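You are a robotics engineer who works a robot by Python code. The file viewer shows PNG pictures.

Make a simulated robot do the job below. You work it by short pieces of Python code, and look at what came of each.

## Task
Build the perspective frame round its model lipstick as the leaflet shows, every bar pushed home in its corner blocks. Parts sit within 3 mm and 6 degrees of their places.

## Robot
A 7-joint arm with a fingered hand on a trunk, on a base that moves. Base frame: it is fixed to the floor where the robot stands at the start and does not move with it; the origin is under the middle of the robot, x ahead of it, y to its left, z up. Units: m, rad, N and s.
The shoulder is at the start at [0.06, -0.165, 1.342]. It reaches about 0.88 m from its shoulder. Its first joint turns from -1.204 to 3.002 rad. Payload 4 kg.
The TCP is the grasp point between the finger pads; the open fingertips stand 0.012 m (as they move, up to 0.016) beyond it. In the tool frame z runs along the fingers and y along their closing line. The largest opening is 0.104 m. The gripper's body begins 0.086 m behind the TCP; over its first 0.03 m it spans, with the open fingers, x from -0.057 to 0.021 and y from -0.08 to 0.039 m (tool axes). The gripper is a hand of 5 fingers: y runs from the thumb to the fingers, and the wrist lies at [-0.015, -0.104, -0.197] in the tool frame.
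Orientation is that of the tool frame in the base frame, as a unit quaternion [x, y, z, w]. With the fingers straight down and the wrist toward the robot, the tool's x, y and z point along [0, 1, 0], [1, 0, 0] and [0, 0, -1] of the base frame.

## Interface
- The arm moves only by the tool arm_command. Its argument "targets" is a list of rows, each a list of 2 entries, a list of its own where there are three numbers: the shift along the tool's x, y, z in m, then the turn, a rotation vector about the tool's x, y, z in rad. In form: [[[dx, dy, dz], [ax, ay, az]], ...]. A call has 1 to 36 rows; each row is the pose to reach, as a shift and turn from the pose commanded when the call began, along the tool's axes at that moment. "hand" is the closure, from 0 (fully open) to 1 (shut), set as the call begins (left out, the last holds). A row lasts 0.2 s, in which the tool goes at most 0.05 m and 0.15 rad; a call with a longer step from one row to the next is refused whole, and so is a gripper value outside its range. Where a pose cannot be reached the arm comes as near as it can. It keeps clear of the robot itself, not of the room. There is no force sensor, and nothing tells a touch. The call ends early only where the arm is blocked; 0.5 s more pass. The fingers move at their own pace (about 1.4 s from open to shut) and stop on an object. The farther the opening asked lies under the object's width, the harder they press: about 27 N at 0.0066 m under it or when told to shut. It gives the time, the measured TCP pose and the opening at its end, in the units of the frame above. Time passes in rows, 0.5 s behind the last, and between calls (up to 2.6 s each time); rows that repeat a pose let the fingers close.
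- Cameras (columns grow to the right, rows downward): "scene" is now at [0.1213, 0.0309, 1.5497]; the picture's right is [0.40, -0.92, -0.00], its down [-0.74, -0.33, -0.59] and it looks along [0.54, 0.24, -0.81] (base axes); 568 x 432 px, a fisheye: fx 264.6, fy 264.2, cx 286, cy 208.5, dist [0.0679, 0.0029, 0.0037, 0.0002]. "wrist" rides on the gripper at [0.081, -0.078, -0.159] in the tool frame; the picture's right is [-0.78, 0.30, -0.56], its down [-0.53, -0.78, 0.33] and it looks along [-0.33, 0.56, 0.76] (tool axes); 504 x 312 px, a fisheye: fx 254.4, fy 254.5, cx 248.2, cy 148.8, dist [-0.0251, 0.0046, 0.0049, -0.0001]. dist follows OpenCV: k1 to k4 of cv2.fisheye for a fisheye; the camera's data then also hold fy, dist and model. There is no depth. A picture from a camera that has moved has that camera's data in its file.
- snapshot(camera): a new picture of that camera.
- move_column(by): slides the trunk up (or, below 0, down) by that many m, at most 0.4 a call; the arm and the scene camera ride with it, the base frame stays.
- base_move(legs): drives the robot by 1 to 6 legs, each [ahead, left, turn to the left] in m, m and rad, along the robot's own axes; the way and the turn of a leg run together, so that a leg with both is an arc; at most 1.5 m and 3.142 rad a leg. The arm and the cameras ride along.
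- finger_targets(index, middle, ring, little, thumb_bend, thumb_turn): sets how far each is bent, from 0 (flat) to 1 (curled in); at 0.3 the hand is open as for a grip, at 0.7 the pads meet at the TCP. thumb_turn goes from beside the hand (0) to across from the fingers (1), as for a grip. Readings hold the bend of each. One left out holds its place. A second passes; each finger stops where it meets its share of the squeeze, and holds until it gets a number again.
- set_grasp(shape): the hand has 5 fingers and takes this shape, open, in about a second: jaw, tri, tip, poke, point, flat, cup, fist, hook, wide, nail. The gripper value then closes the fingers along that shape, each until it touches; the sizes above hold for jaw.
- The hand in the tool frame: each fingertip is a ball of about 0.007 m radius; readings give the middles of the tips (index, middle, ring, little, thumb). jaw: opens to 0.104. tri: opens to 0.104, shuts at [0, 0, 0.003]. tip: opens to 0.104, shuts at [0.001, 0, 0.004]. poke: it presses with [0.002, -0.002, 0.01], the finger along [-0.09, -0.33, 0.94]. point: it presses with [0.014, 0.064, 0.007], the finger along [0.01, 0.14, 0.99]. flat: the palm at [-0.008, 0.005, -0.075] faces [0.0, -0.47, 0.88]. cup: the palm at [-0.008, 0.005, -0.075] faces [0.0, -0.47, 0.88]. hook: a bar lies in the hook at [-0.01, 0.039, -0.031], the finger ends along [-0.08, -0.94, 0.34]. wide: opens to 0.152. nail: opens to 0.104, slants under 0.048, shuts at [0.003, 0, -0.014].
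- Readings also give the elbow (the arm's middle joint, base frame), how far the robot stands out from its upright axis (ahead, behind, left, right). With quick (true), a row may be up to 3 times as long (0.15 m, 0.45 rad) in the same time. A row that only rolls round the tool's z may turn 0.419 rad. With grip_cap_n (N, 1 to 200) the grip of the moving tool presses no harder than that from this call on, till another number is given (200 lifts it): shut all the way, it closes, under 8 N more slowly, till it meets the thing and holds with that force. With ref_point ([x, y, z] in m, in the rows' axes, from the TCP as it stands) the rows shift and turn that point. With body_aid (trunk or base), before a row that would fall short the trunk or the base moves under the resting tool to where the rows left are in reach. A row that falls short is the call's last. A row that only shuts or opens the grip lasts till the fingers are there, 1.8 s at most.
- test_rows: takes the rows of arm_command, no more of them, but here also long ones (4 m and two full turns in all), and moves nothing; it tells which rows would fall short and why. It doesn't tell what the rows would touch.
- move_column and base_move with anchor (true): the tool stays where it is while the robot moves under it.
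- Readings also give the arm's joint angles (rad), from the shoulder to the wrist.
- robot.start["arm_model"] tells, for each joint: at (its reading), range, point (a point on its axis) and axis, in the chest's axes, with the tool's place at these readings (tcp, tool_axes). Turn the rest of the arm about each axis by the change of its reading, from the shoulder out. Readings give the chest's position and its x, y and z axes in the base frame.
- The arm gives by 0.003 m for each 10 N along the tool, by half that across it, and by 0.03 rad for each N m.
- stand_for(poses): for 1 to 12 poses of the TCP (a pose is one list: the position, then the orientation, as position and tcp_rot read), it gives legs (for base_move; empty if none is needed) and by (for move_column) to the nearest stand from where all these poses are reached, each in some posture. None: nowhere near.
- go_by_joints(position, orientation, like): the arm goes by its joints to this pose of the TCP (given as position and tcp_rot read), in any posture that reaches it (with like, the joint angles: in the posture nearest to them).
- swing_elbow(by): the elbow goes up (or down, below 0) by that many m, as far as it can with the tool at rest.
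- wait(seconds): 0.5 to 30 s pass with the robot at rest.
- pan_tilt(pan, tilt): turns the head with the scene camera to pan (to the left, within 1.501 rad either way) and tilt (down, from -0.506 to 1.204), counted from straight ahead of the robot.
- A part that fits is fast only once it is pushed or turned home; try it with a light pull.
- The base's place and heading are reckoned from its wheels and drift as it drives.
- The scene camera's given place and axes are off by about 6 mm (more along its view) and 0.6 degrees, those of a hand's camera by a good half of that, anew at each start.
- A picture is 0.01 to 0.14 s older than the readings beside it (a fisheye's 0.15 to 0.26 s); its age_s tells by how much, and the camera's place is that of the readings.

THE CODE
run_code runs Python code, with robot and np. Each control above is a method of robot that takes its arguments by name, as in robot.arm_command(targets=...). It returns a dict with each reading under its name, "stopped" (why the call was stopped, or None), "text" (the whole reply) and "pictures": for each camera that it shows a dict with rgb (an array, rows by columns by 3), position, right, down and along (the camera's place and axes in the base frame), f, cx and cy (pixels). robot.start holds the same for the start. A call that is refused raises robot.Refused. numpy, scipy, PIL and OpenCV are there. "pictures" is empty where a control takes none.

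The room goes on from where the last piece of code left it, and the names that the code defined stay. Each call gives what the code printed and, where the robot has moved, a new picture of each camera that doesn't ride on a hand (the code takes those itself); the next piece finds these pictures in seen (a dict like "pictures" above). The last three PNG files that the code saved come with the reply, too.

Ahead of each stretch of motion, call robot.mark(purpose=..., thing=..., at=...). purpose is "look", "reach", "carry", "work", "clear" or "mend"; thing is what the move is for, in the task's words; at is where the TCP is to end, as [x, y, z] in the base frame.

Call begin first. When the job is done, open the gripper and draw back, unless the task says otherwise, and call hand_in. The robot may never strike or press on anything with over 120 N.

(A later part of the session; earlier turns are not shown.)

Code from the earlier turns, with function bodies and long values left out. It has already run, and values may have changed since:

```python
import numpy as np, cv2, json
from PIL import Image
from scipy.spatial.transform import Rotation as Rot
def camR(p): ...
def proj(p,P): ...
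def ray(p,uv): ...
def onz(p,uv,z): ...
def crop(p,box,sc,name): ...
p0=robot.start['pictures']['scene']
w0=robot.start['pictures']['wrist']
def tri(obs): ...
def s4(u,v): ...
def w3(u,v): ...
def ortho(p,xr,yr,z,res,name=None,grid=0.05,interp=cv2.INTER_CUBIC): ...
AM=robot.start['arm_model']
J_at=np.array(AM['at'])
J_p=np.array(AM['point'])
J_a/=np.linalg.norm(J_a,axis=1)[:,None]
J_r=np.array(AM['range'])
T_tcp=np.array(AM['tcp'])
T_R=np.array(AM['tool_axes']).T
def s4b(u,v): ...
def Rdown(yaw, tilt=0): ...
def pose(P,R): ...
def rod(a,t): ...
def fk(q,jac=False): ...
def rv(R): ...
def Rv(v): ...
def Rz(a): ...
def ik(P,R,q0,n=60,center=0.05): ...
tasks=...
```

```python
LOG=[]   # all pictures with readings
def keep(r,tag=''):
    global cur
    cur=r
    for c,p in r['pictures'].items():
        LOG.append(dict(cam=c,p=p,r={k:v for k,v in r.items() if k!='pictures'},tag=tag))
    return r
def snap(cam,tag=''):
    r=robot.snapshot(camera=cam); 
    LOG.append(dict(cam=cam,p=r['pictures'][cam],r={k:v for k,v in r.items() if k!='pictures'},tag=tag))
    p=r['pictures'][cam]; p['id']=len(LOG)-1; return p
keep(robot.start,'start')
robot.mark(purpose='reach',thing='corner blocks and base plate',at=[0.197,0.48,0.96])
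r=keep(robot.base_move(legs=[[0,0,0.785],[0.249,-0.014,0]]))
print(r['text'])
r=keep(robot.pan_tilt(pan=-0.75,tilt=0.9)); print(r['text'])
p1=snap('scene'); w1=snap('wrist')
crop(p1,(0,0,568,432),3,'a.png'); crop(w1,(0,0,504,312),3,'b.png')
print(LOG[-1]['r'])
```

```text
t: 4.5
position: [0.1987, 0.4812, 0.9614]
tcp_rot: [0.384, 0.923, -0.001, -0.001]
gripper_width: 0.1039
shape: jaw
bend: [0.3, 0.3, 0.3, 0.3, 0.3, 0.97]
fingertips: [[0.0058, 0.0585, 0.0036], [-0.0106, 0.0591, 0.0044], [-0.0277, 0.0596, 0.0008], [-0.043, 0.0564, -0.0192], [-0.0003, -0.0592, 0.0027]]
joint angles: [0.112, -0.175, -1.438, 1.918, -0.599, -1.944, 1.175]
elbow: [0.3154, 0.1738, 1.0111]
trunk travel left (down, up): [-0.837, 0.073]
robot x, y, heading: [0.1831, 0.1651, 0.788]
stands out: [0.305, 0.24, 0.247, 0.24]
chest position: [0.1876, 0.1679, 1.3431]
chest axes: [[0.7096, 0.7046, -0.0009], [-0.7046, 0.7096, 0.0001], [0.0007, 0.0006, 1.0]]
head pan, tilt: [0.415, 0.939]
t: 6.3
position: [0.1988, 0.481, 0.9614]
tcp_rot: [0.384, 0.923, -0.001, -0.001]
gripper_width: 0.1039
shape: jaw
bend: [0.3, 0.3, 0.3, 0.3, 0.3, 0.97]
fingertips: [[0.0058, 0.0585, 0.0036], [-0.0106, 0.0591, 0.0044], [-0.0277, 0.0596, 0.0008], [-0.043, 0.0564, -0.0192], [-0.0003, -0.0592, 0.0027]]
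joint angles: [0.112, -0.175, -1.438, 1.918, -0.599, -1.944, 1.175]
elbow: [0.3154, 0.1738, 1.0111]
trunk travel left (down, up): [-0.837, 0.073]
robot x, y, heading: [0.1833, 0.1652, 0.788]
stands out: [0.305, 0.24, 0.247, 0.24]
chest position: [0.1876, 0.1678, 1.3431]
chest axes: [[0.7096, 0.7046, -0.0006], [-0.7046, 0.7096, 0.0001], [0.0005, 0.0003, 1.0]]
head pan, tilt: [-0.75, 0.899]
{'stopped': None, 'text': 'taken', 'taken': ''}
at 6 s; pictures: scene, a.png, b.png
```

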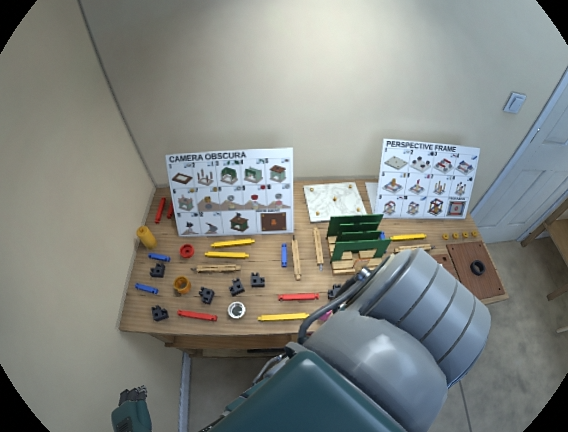

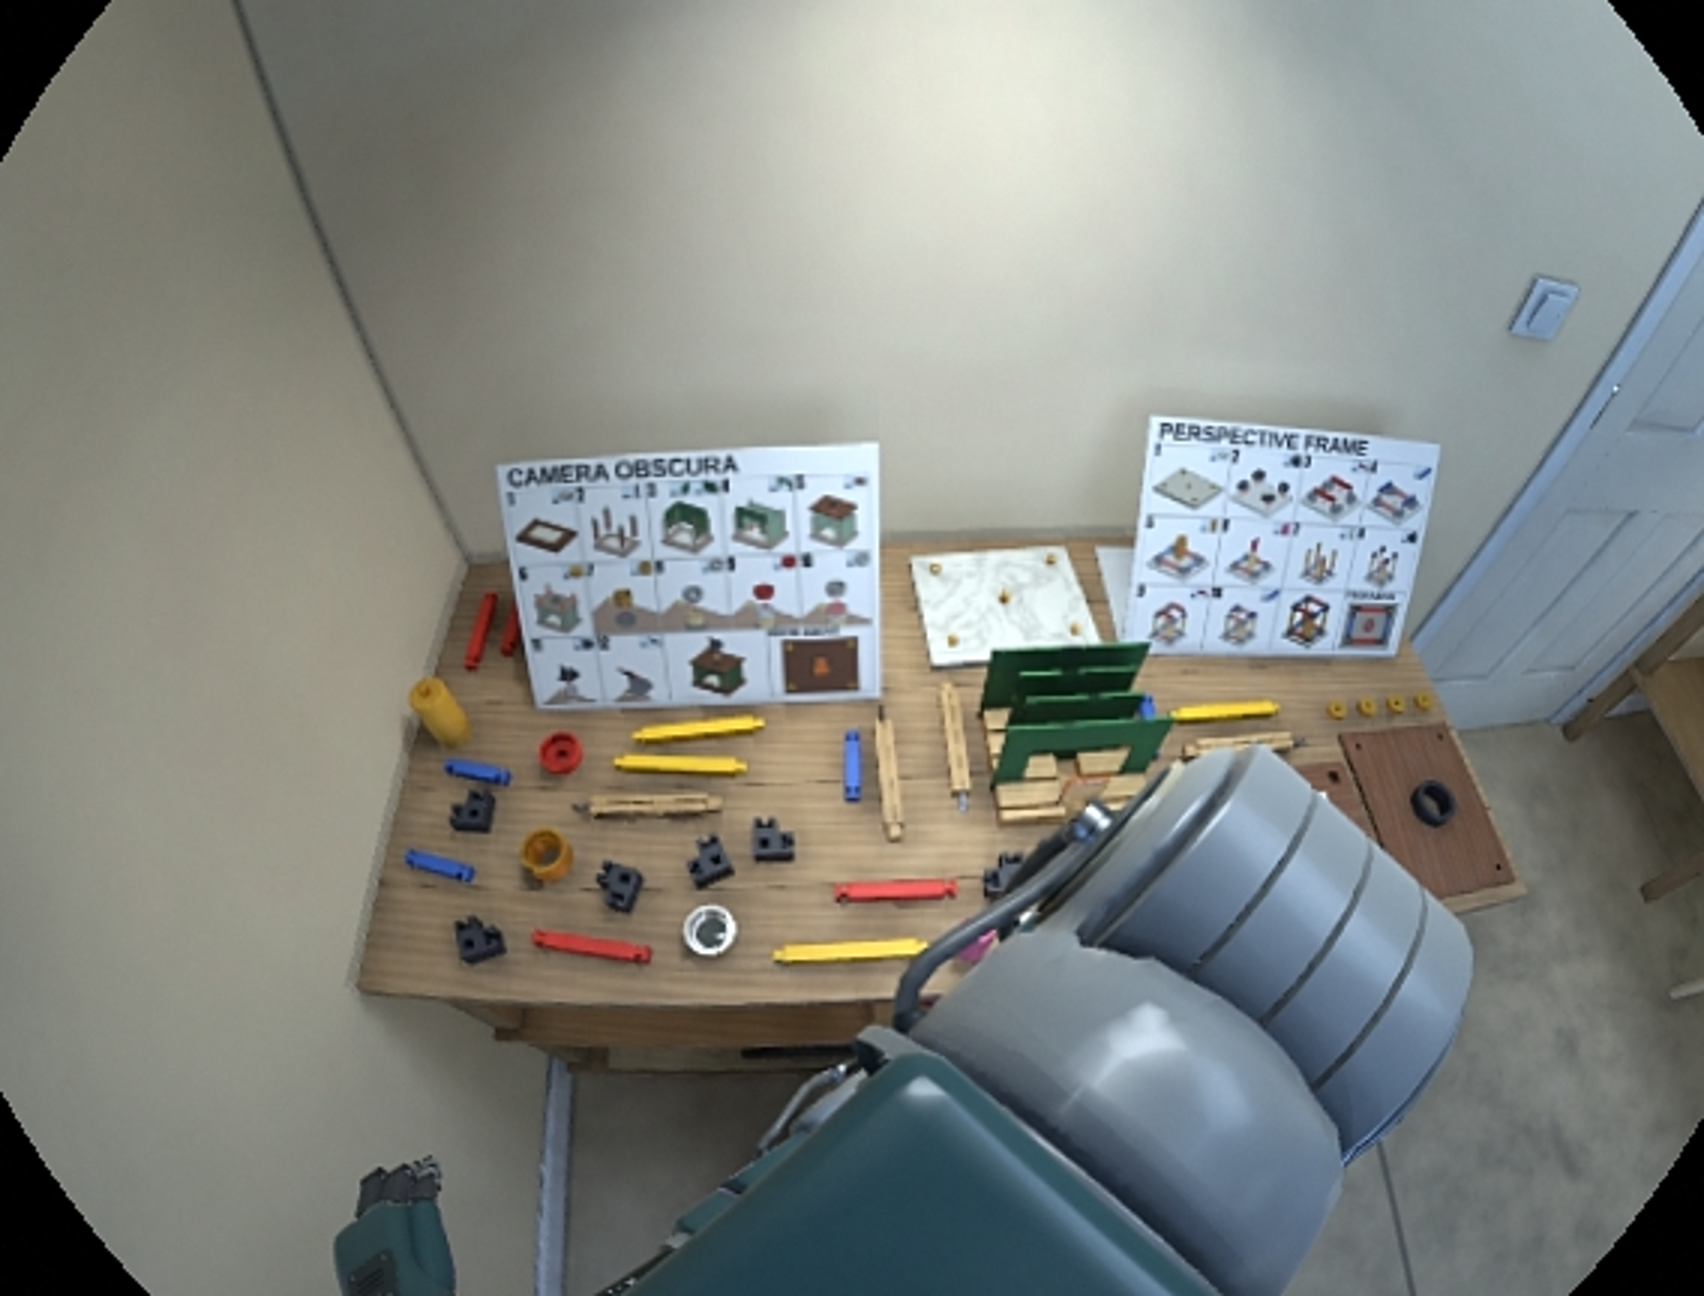

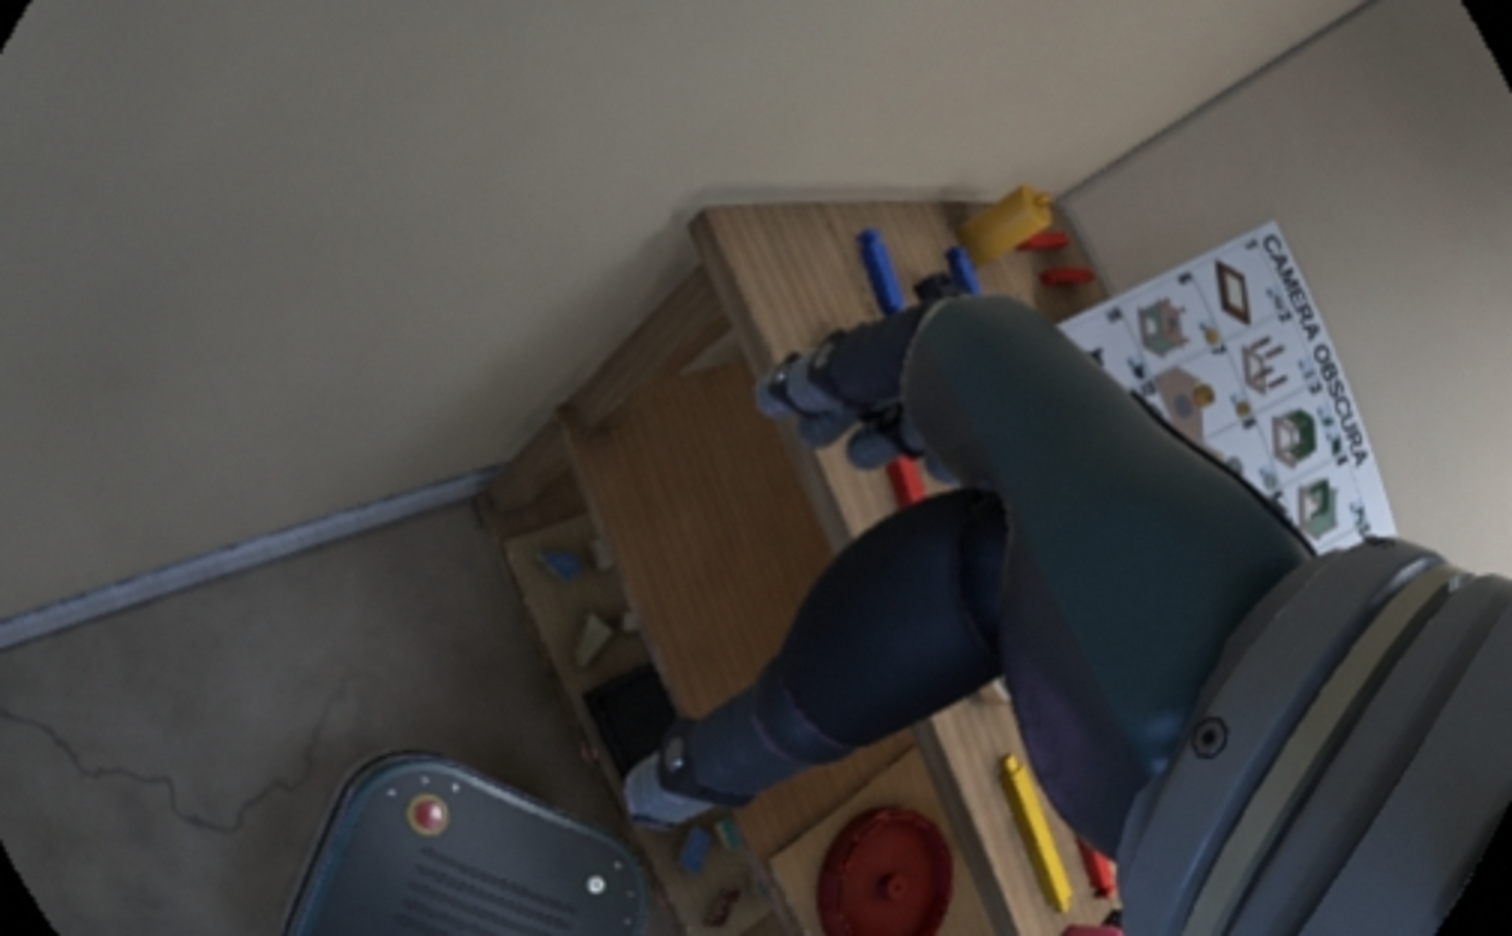

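```python
ortho(p1,(0.4,1.05),(-0.15,0.8),0.80,0.0005,'a.png',0.05)
crop(p1,(375,135,485,225),12,'b.png')
for i in range(3):
    w=snap('wrist'); print(w['position'],w['along'],w['right'],w['age_s'])
```

```text
[0.0868 0.4825 1.1197] [ 0.629   0.1557 -0.7615] [ 0.7576 -0.3423  0.5558] 0.223
[0.0868 0.4825 1.1197] [ 0.629   0.1557 -0.7615] [ 0.7576 -0.3423  0.5558] 0.223
[0.0868 0.4825 1.1197] [ 0.629   0.1557 -0.7615] [ 0.7576 -0.3423  0.5558] 0.223
at 6 s; pictures: a.png, b.png
```

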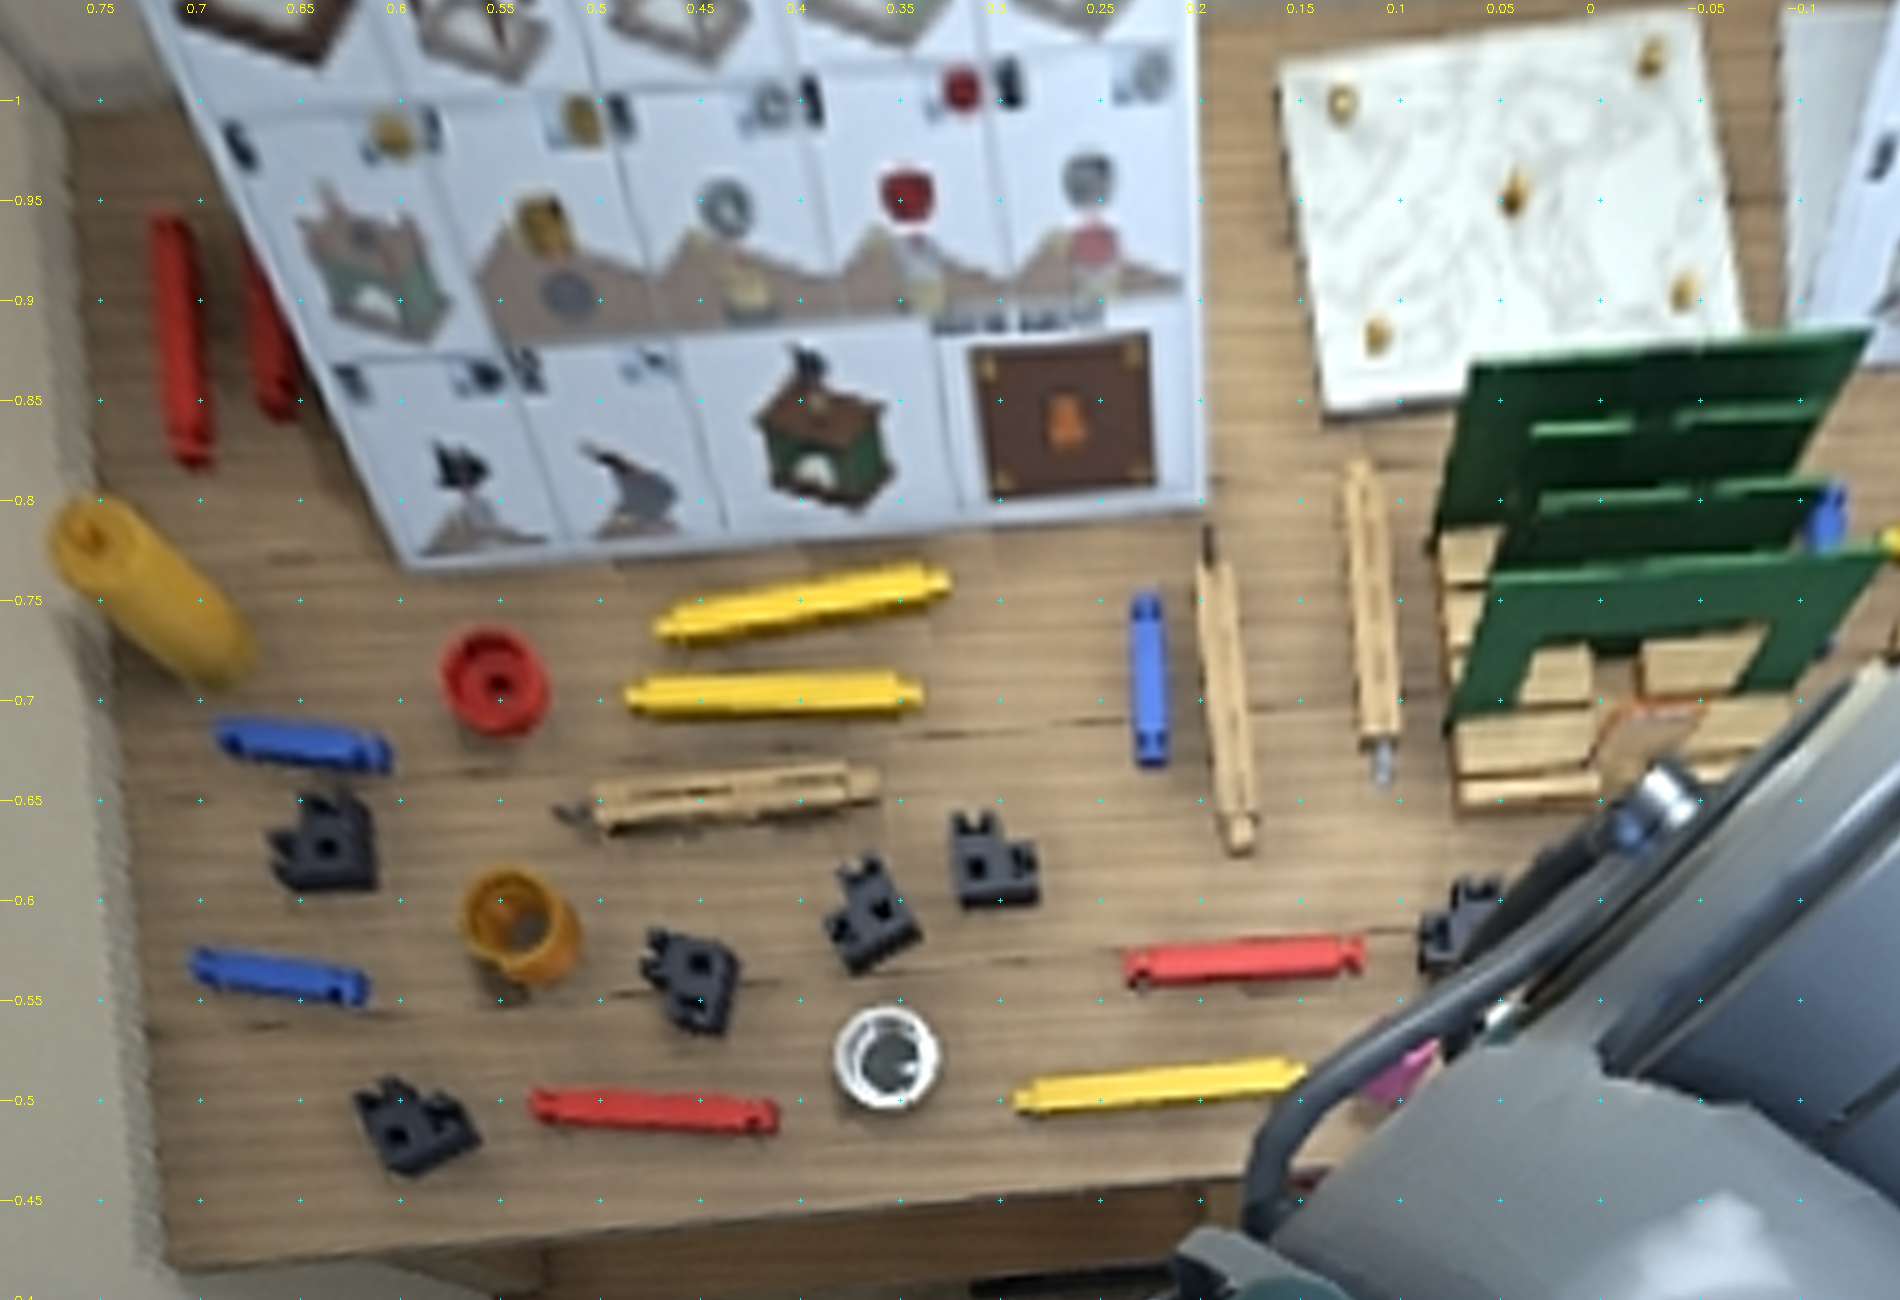

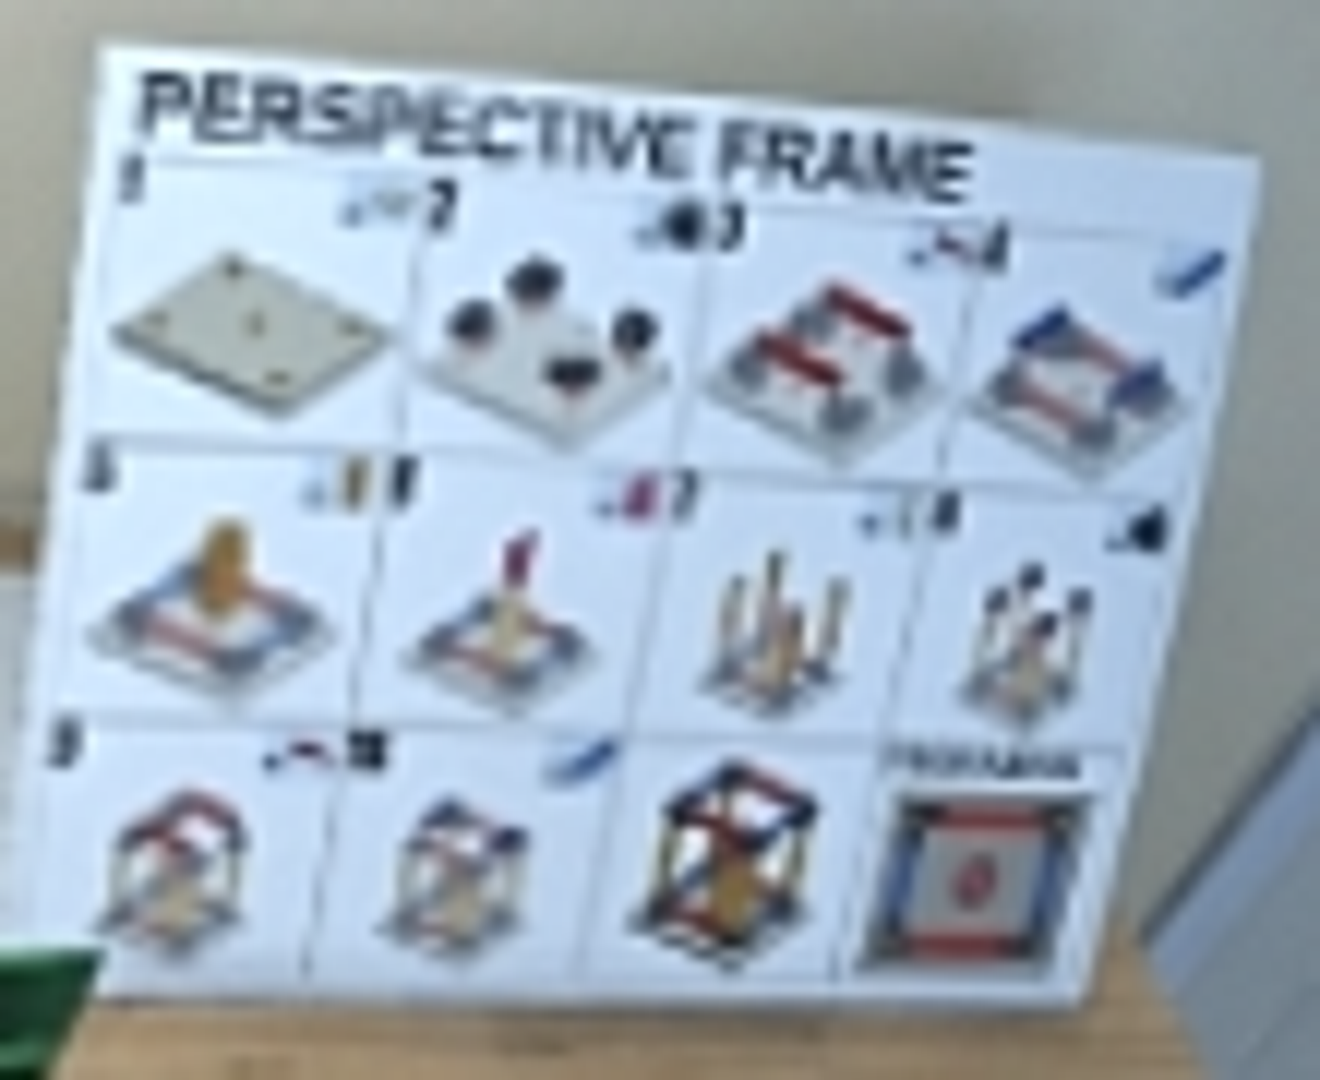

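```python
from scipy.ndimage import gaussian_filter1d
def Rq(q): return Rot.from_quat(q).as_matrix()
# nominal wrist camera in the tool frame
Rs=[];ts=[]
for L in LOG[:2]:
    if L['cam']=='wrist':
        Rt=Rq(L['r']['tcp_rot']); Rs.append(Rt.T@camR(L['p'])); ts.append(Rt.T@(L['p']['position']-L['r']['position']))
Rt=Rq(cur['tcp_rot']); Rs.append(Rt.T@camR(w1)); ts.append(Rt.T@(w1['position']-cur['position']))
print(np.round(Rs,4),np.round(ts,4))
Rc0=Rot.from_matrix(Rs).mean().as_matrix(); tc0=np.mean(ts,0)
def meas(): return np.array(cur['position']),Rq(cur['tcp_rot'])
def plan(P0,R0,wps,v=0.048,w=0.14,blend=0.02,acc=3):
    """wps: list of (P,R[,v]); smooth path, eased at both ends; gives poses per row"""
    Ps=[np.array(P0,float)];Rr=[R0];dur=[]
    for wp in wps:
        P=np.array(wp[0],float); R=wp[1] if wp[1] is not None else Rr[-1]; vv=wp[2] if len(wp)>2 else v
        dur.append(max(np.linalg.norm(P-Ps[-1])/vv,np.linalg.norm(rv(Rr[-1].T@R))/w,1e-3)); Ps.append(P);Rr.append(R)
    T=np.r_[0,np.cumsum(dur)]; Ps=np.array(Ps)
    Q=Rot.from_matrix(Rr).as_quat()
    for i in range(1,len(Q)):
        if Q[i]@Q[i-1]<0: Q[i]*=-1
    from scipy.spatial.transform import Slerp
    sl=Slerp(T,Rot.from_quat(Q))
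    # box smoothing in time over 'acc' rows rounds the corners and eases the ends
    n=int(np.ceil(T[-1]+acc-1-1e-6)); n=max(n,1); k=T[-1]/max(n-(acc-1),1e-6)
    out=[]
    for i in range(1,n+1):
        tt=np.clip((i-np.linspace(0,acc-1,15))*k,0,T[-1])
        P=np.stack([np.interp(tt,T,Ps[:,j]) for j in range(3)],1).mean(0)
        out.append((P,sl(tt).mean().as_matrix()))
    return out
def rows_of(P0,R0,path): return [[(R0.T@(P-P0)).tolist(),rv(R0.T@R).tolist()] for P,R in path]
def test(wps,start=None,**k):
    P0,R0=meas(); path=plan(P0,R0,wps,**k)
    if len(path)>36: path=[path[i] for i in np.linspace(0,len(path)-1,36).round().astype(int)]
    r=robot.test_rows(targets=rows_of(P0,R0,path)); print(len(path),'rows:',r['text']); return r
def brief(r):
    R=Rq(r['tcp_rot']); 
    print('t',r['t'],'P',r['position'],'yaw %.1f'%np.degrees(np.arctan2(R[1,1],R[0,1])),'z',R[:,2].round(3),'w',r['gripper_width'],'q',r['joint angles'],'elb',r['elbow'],'chest z',r['chest position'][2],'STOP' if r['stopped'] else '',r['stopped'] or '')
def go(wps,hand=None,base=None,hold=0,v=0.048,w=0.14,acc=3,**kw):
    """base: (P,R) commanded pose to count from, else the measured pose"""
    global CMD
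    P0,R0=base if base is not None else meas()
    path=plan(P0,R0,wps,v=v,w=w,acc=acc); path+= [path[-1]]*hold
    if hand is not None: kw['hand']=float(hand)
    while path:
        seg,path=path[:36],path[36:]
        r=keep(robot.arm_command(targets=rows_of(P0,R0,seg),**kw)); P0,R0=seg[-1]; kw.pop('hand',None)
        if r['stopped']: print(r['text']); break
    CMD=(P0,R0); brief(r)
    Pm,Rm=meas(); print('   err mm',((Pm-P0)*1000).round(1),'deg',np.degrees(rv(Rm@R0.T)).round(2))
    return r
test([([0.42,0.42,0.93],Rdown(40)),([0.58,0.33,0.88],Rdown(30))])
test([([0.42,0.42,0.93],Rdown(40)),([0.58,0.33,0.88],Rdown(30)),([0.70,0.15,0.97],Rdown(10)),([0.88,0.05,0.93],Rdown(5)),([0.90,0.05,0.88],Rdown(5))])
```

```text
[[[-0.7754 -0.5358 -0.3342]
  [ 0.2968 -0.7764  0.5559]
  [-0.5573  0.3318  0.7611]]

 [[-0.7762 -0.5348 -0.3338]
  [ 0.2946 -0.7759  0.5579]
  [-0.5574  0.3348  0.7597]]] [[ 0.0805 -0.0777 -0.1589]
 [ 0.0802 -0.0788 -0.158 ]]
11 rows: every row is in reach
fingertips at the last pose, as now bent (base frame): [[0.627, 0.363, 0.877], [0.636, 0.349, 0.876], [0.644, 0.334, 0.88], [0.65, 0.32, 0.899], [0.528, 0.299, 0.878]]
22 rows: every row is in reach
fingertips at the last pose, as now bent (base frame): [[0.957, 0.06, 0.878], [0.959, 0.043, 0.877], [0.961, 0.026, 0.881], [0.96, 0.011, 0.9], [0.841, 0.044, 0.879]]
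at 6 s; pictures: scene
```

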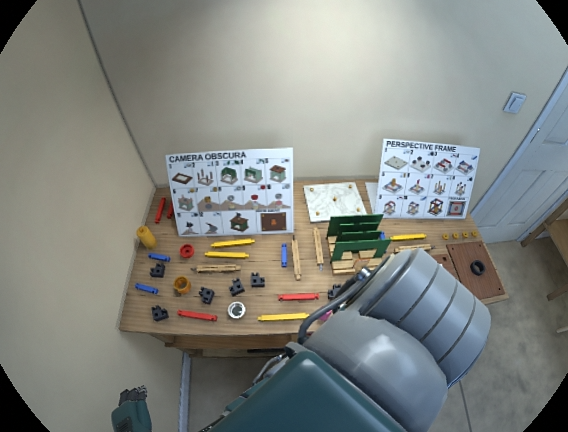

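```python
tc0=np.array([0.0807,-0.078,-0.1588])
robot.mark(purpose='look',thing='corner blocks, base plate and leaflet',at=[0.59,0.32,0.855])
go([([0.42,0.42,0.93],Rdown(40)),([0.59,0.32,0.855],Rdown(25))])
def wsnap(tag='',n=4,cam='wrist'):
    p=snap(cam,tag); acc=p['rgb'].astype(np.float32)
    for i in range(n-1): acc+=robot.snapshot(camera=cam)['pictures'][cam]['rgb']
    p['avg']=acc/n; p['rgb']=(acc/n+.5).astype(np.uint8); p['P'],p['R']=meas(); p['rd']={k:v for k,v in cur.items() if k not in('pictures','text')}
    return p
def show(p,box=None,sc=3,name='a.png',gam=0.7):
    im=p['avg'] if 'avg' in p else p['rgb'].astype(np.float32)
    if box is None: box=(0,0,im.shape[1],im.shape[0])
    im=im[box[1]:box[3],box[0]:box[2]]
    im=cv2.resize(im,None,fx=sc,fy=sc,interpolation=cv2.INTER_CUBIC)
    im=(255*np.clip(im/255,0,1)**gam).astype(np.uint8)
    if name: Image.fromarray(im).save(name)
    return im
w2=wsnap('blocks'); show(w2)
print(np.abs(w2['avg']-robot.snapshot(camera='wrist')['pictures']['wrist']['rgb']).mean())
```

```text
t 9.8 P [0.5904, 0.3186, 0.8559] yaw 25.0 z [ 0.004  0.002 -1.   ] w 0.1039 q [0.035, 0.787, -0.792, 2.082, -0.089, -1.323, 1.356] elb [0.5245, -0.0554, 1.0924] chest z 1.3435  
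   err mm [ 0.4 -1.4  0.9] deg [ 0.13 -0.22  0.  ]
0.7150298
at 10 s; pictures: scene, a.png
```

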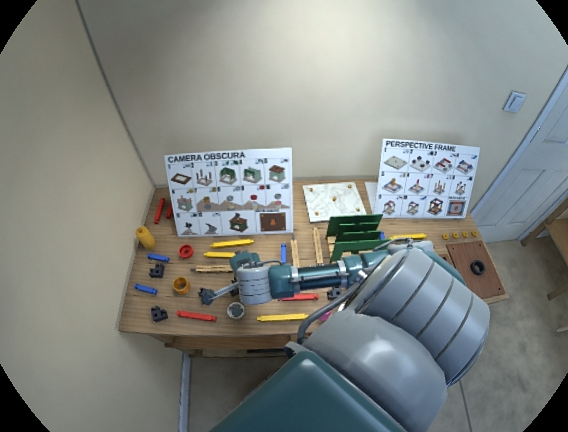

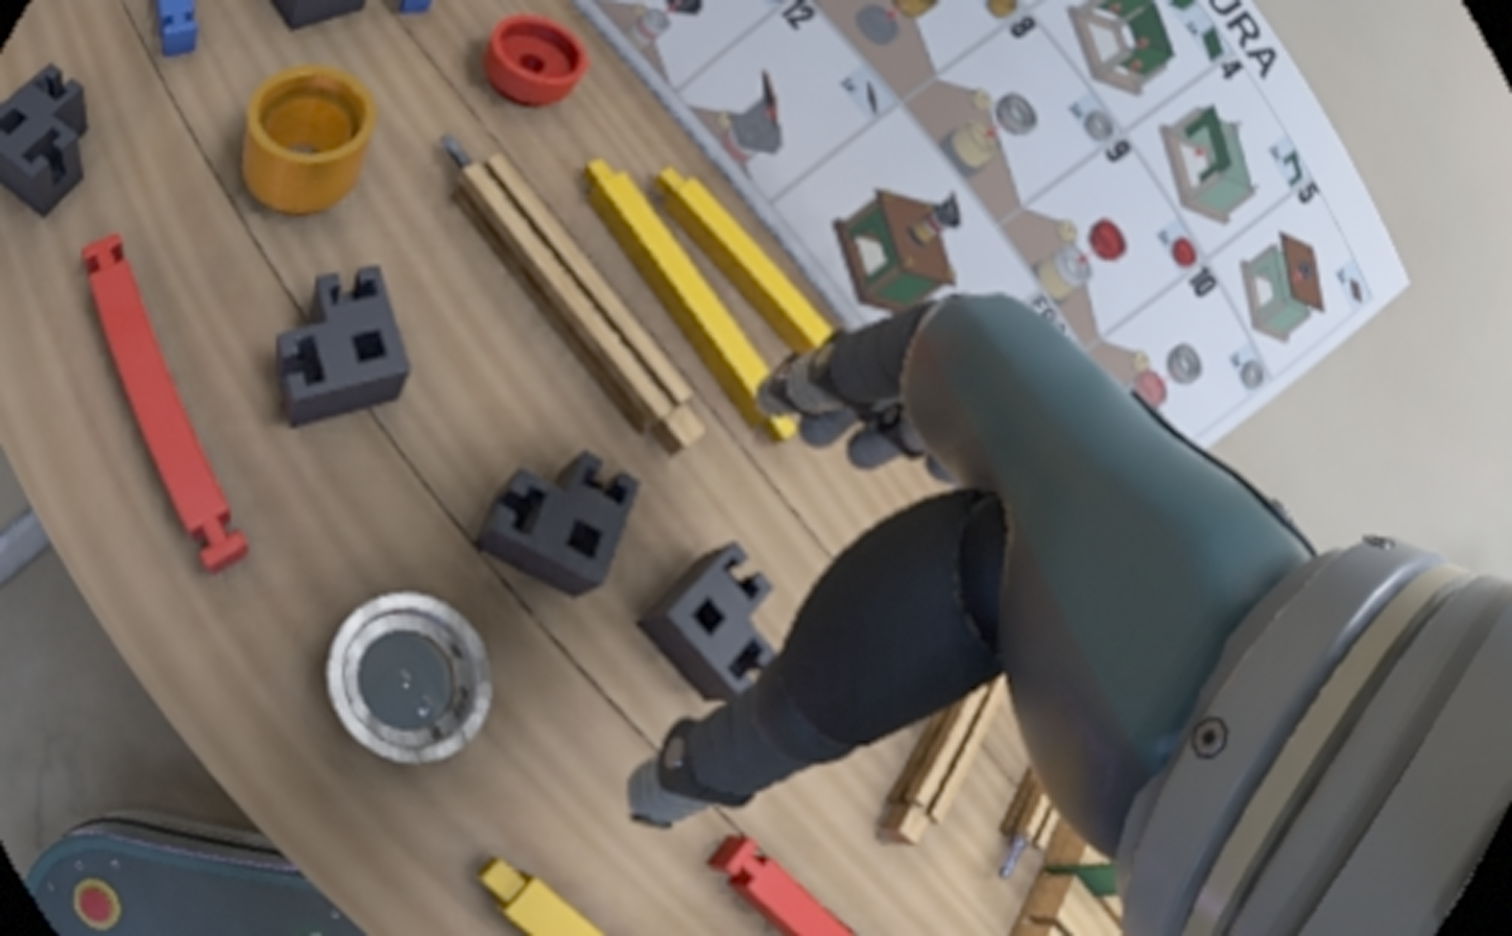

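```python
show(w2,(20,70,270,240),7,'a.png',0.55)
im=ortho(w2,(0.47,0.67),(0.27,0.55),0.807,0.00015,None,0.02)
Image.fromarray((255*(im/255)**0.55).astype(np.uint8)).save('b.png')
```

```text
at 10 s; pictures: a.png, b.png
```

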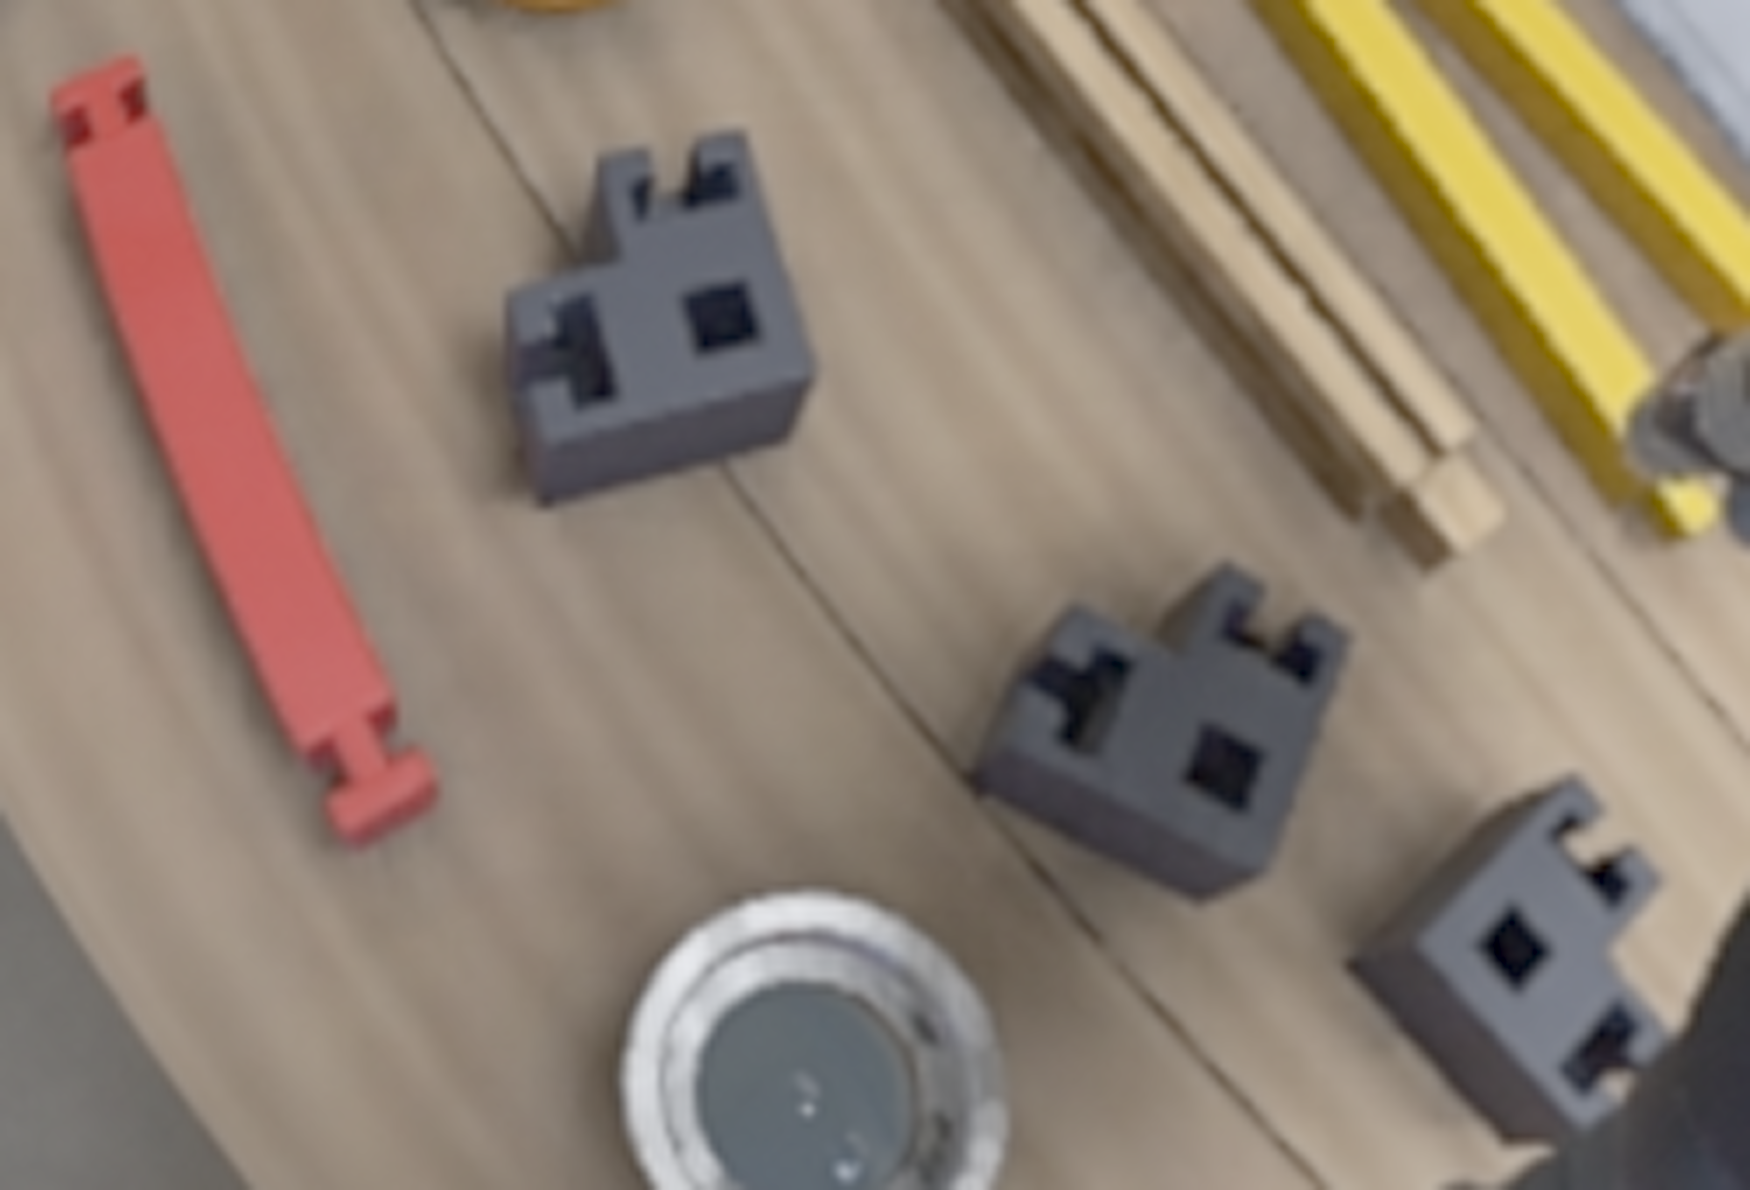

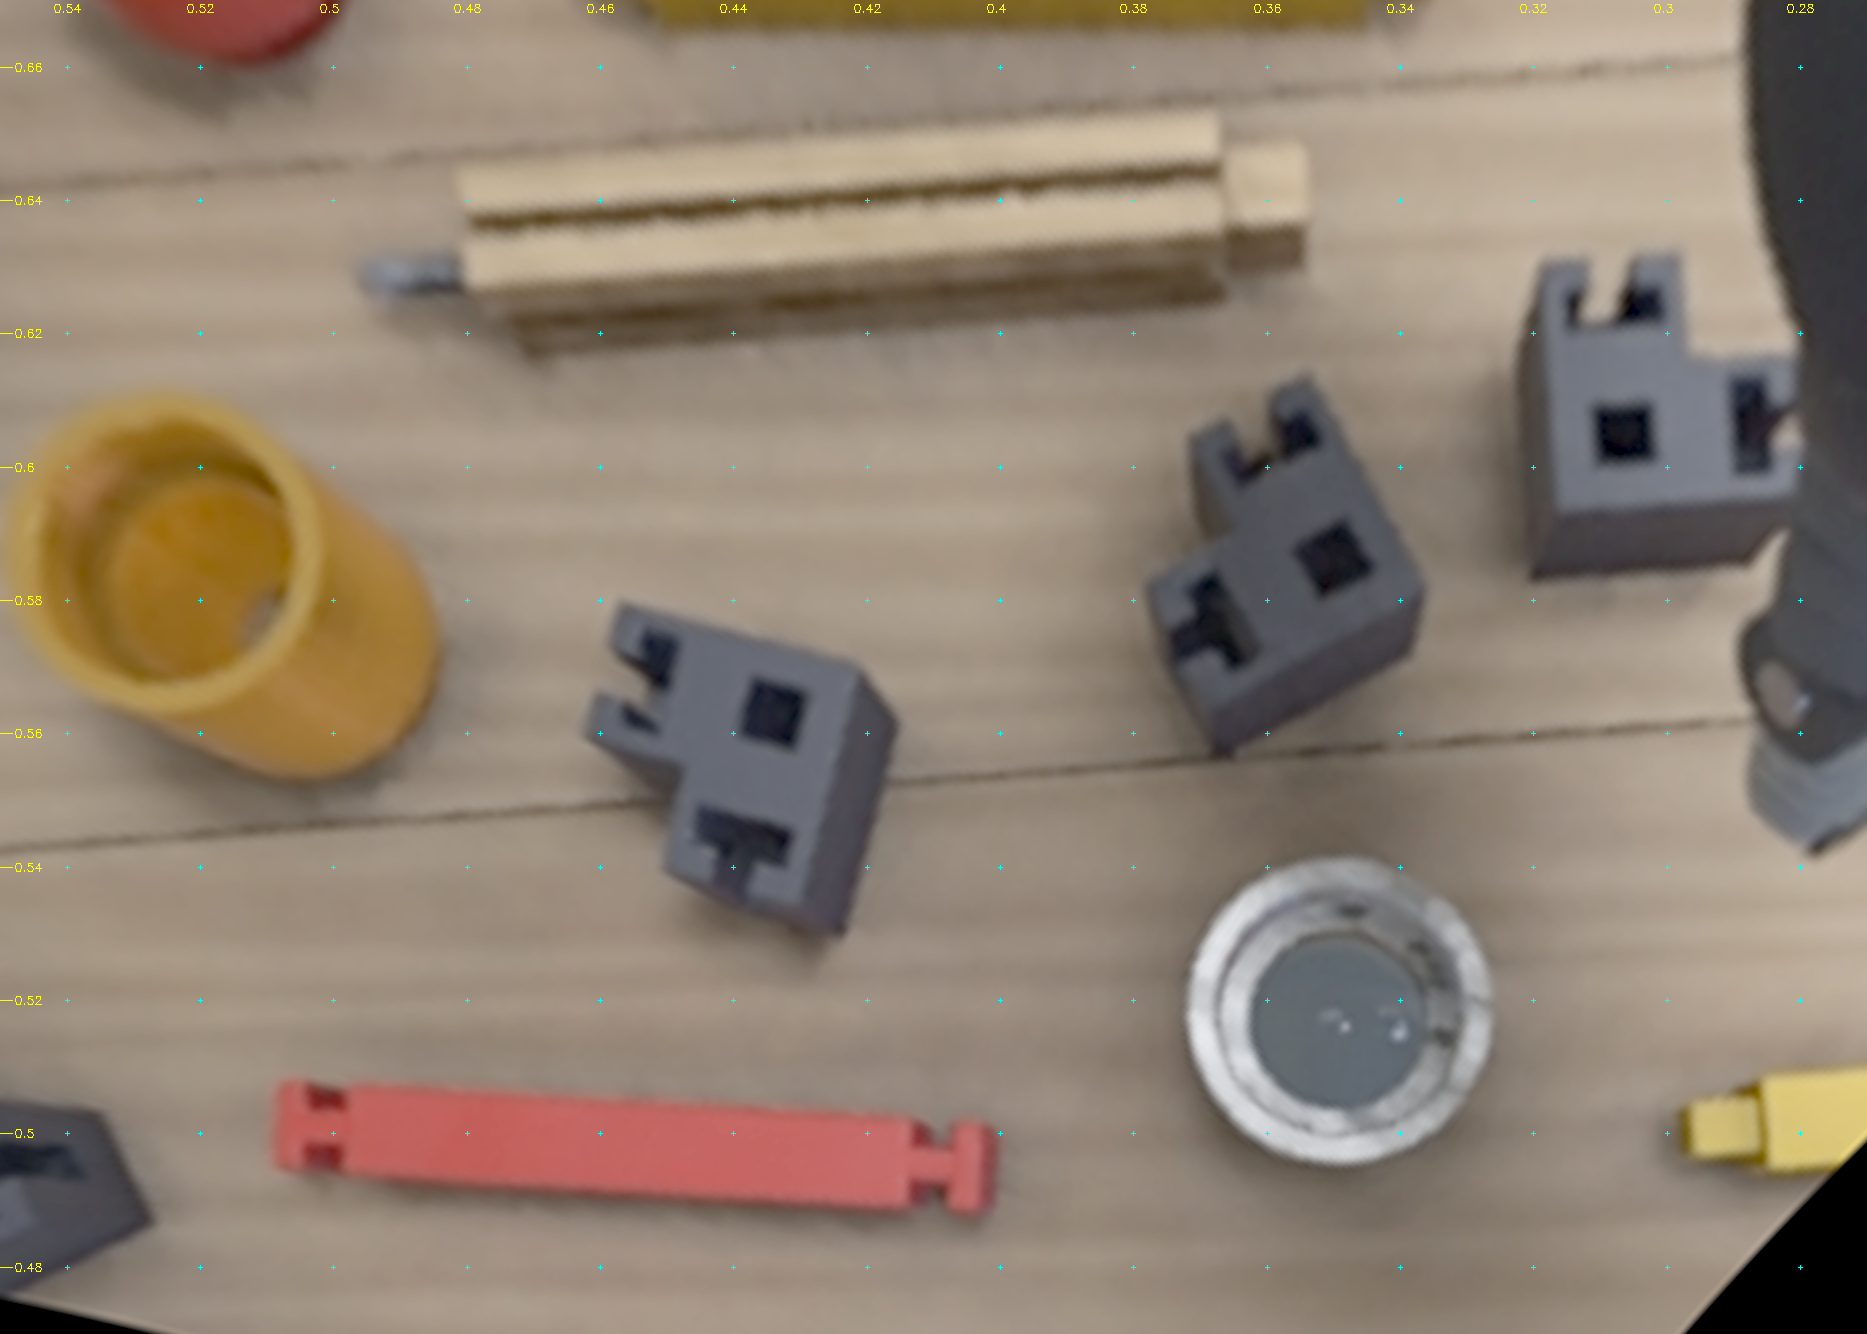

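```python
def s3(u,v): return ((u+.5)/3-.5,(v+.5)/3-.5)
pts={'CO TL':[(p0,s4(372,80)),(p1,s3(497,464)),(w1,w3(1274,221))],
'CO TR':[(p0,s4(779,150)),(p1,s3(878,442)),(w2,w3(1410,283))],
'CO BL':[(p0,s4(339,360)),(p1,s3(536,709))],
'CO BR':[(p0,s4(714,451)),(p1,s3(881,698))],
'PF TL':[(p0,s4(1121,211)),(p1,s3(1150,416)),(w0,w3(1203,82))],
'PF TR':[(p0,s4(1508,360)),(p1,s3(1440,445)),(w0,w3(1340,302))],
'PF BR':[(p0,s4(1383,630)),(p1,s3(1397,658)),(w0,w3(1213,441))],
'grn FL':[(p0,s4(822,490)),(p1,s3(1008,726)),(w0,w3(1022,167))],
'grn FR':[(p0,s4(1026,541)),(p1,s3(1174,715)),(w0,w3(1141,291))],
'grn BL':[(p0,s4(842,413)),(p1,s3(992,650)),(w0,w3(1017,112))],
'grn BR':[(p0,s4(1033,463)),(p1,s3(1150,642))],
'case top':[(p0,s4(228,297)),(p1,s3(426,690)),(w1,w3(1040,202))],
'tab FL':[(p0,s4(47,568)),(p1,s3(358,987)),(w1,w3(705,208))],
'tab BL':[(p0,s4(322,210)),(p1,s3(468,563)),(w1,w3(1055,205))],
'wall c':[(p0,s4(285,0)),]}
for n,o in pts.items():
    if len(o)>1: X,e=tri(o); print(n,X.round(3),e)
```

```text
CO TL [0.922 0.613 1.033] [[0.9, -0.0], [0.8, 1.2], [0.3, -2.1]]
CO TR [0.956 0.202 1.03 ] [[1.4, 0.4], [1.1, 1.8], [0.1, -5.9]]
CO BL [0.792 0.624 0.753] [[0.5, -0.1], [-0.4, 0.3]]
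CO BR [0.821 0.197 0.761] [[0.5, -0.1], [-0.4, 0.2]]
PF TL [ 1.025 -0.11   1.03 ] [[1.0, 0.1], [2.0, 1.7], [-1.5, -3.1]]
PF TR [ 1.025 -0.515  1.03 ] [[0.6, -0.1], [1.8, 1.7], [-1.0, -2.4]]
PF BR [ 0.873 -0.512  0.783] [[0.7, -0.1], [1.0, 1.6], [-0.7, -1.9]]
grn FL [0.694 0.07  0.901] [[1.3, -0.0], [1.5, 2.0], [-1.8, -3.6]]
grn FR [ 0.708 -0.1    0.903] [[1.2, 0.8], [1.2, 1.7], [-1.1, -3.7]]
grn BL [0.787 0.078 0.899] [[1.2, 0.1], [1.8, 1.8], [-1.9, -3.5]]
grn BR [ 0.814 -0.093  0.89 ] [[0.7, -0.3], [-0.6, 0.5]]
case top [0.74  0.706 0.861] [[1.0, -0.1], [0.6, 1.1], [0.2, -2.2]]
tab FL [0.421 0.733 0.768] [[0.7, -0.1], [0.7, 0.9], [0.1, -2.2]]
tab BL [1.012 0.785 0.771] [[1.2, -0.4], [0.9, 1.7], [0.2, -2.4]]
at 10 s; pictures: none, as the robot has not moved
```

```python
wps=[([0.63,0.2,0.95],Rdown(18)),([0.76,0.07,0.97],Rdown(12)),([0.86,0.02,0.96],Rdown(10)),([0.92,0.01,0.875],Rdown(10))]
r=test(wps)
if 'every row is in reach' in r['text']:
    go(wps); w3_=wsnap('plate1'); show(w3_,gam=0.9)
```

```text
14 rows: every row is in reach
fingertips at the last pose, as now bent (base frame): [[0.975, 0.026, 0.871], [0.979, 0.009, 0.87], [0.982, -0.007, 0.874], [0.983, -0.022, 0.893], [0.861, 0.0, 0.872]]
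t 13.9 P [0.9206, 0.0104, 0.8724] yaw 10.1 z [ 0.    -0.003 -1.   ] w 0.1035 q [-0.234, 0.927, 0.267, 1.279, 0.785, -0.759, 0.298] elb [0.5214, -0.1218, 1.145] chest z 1.3429  
   err mm [ 0.6  0.4 -2.6] deg [-0.16 -0.01  0.14]
at 14 s; pictures: scene, a.png
```

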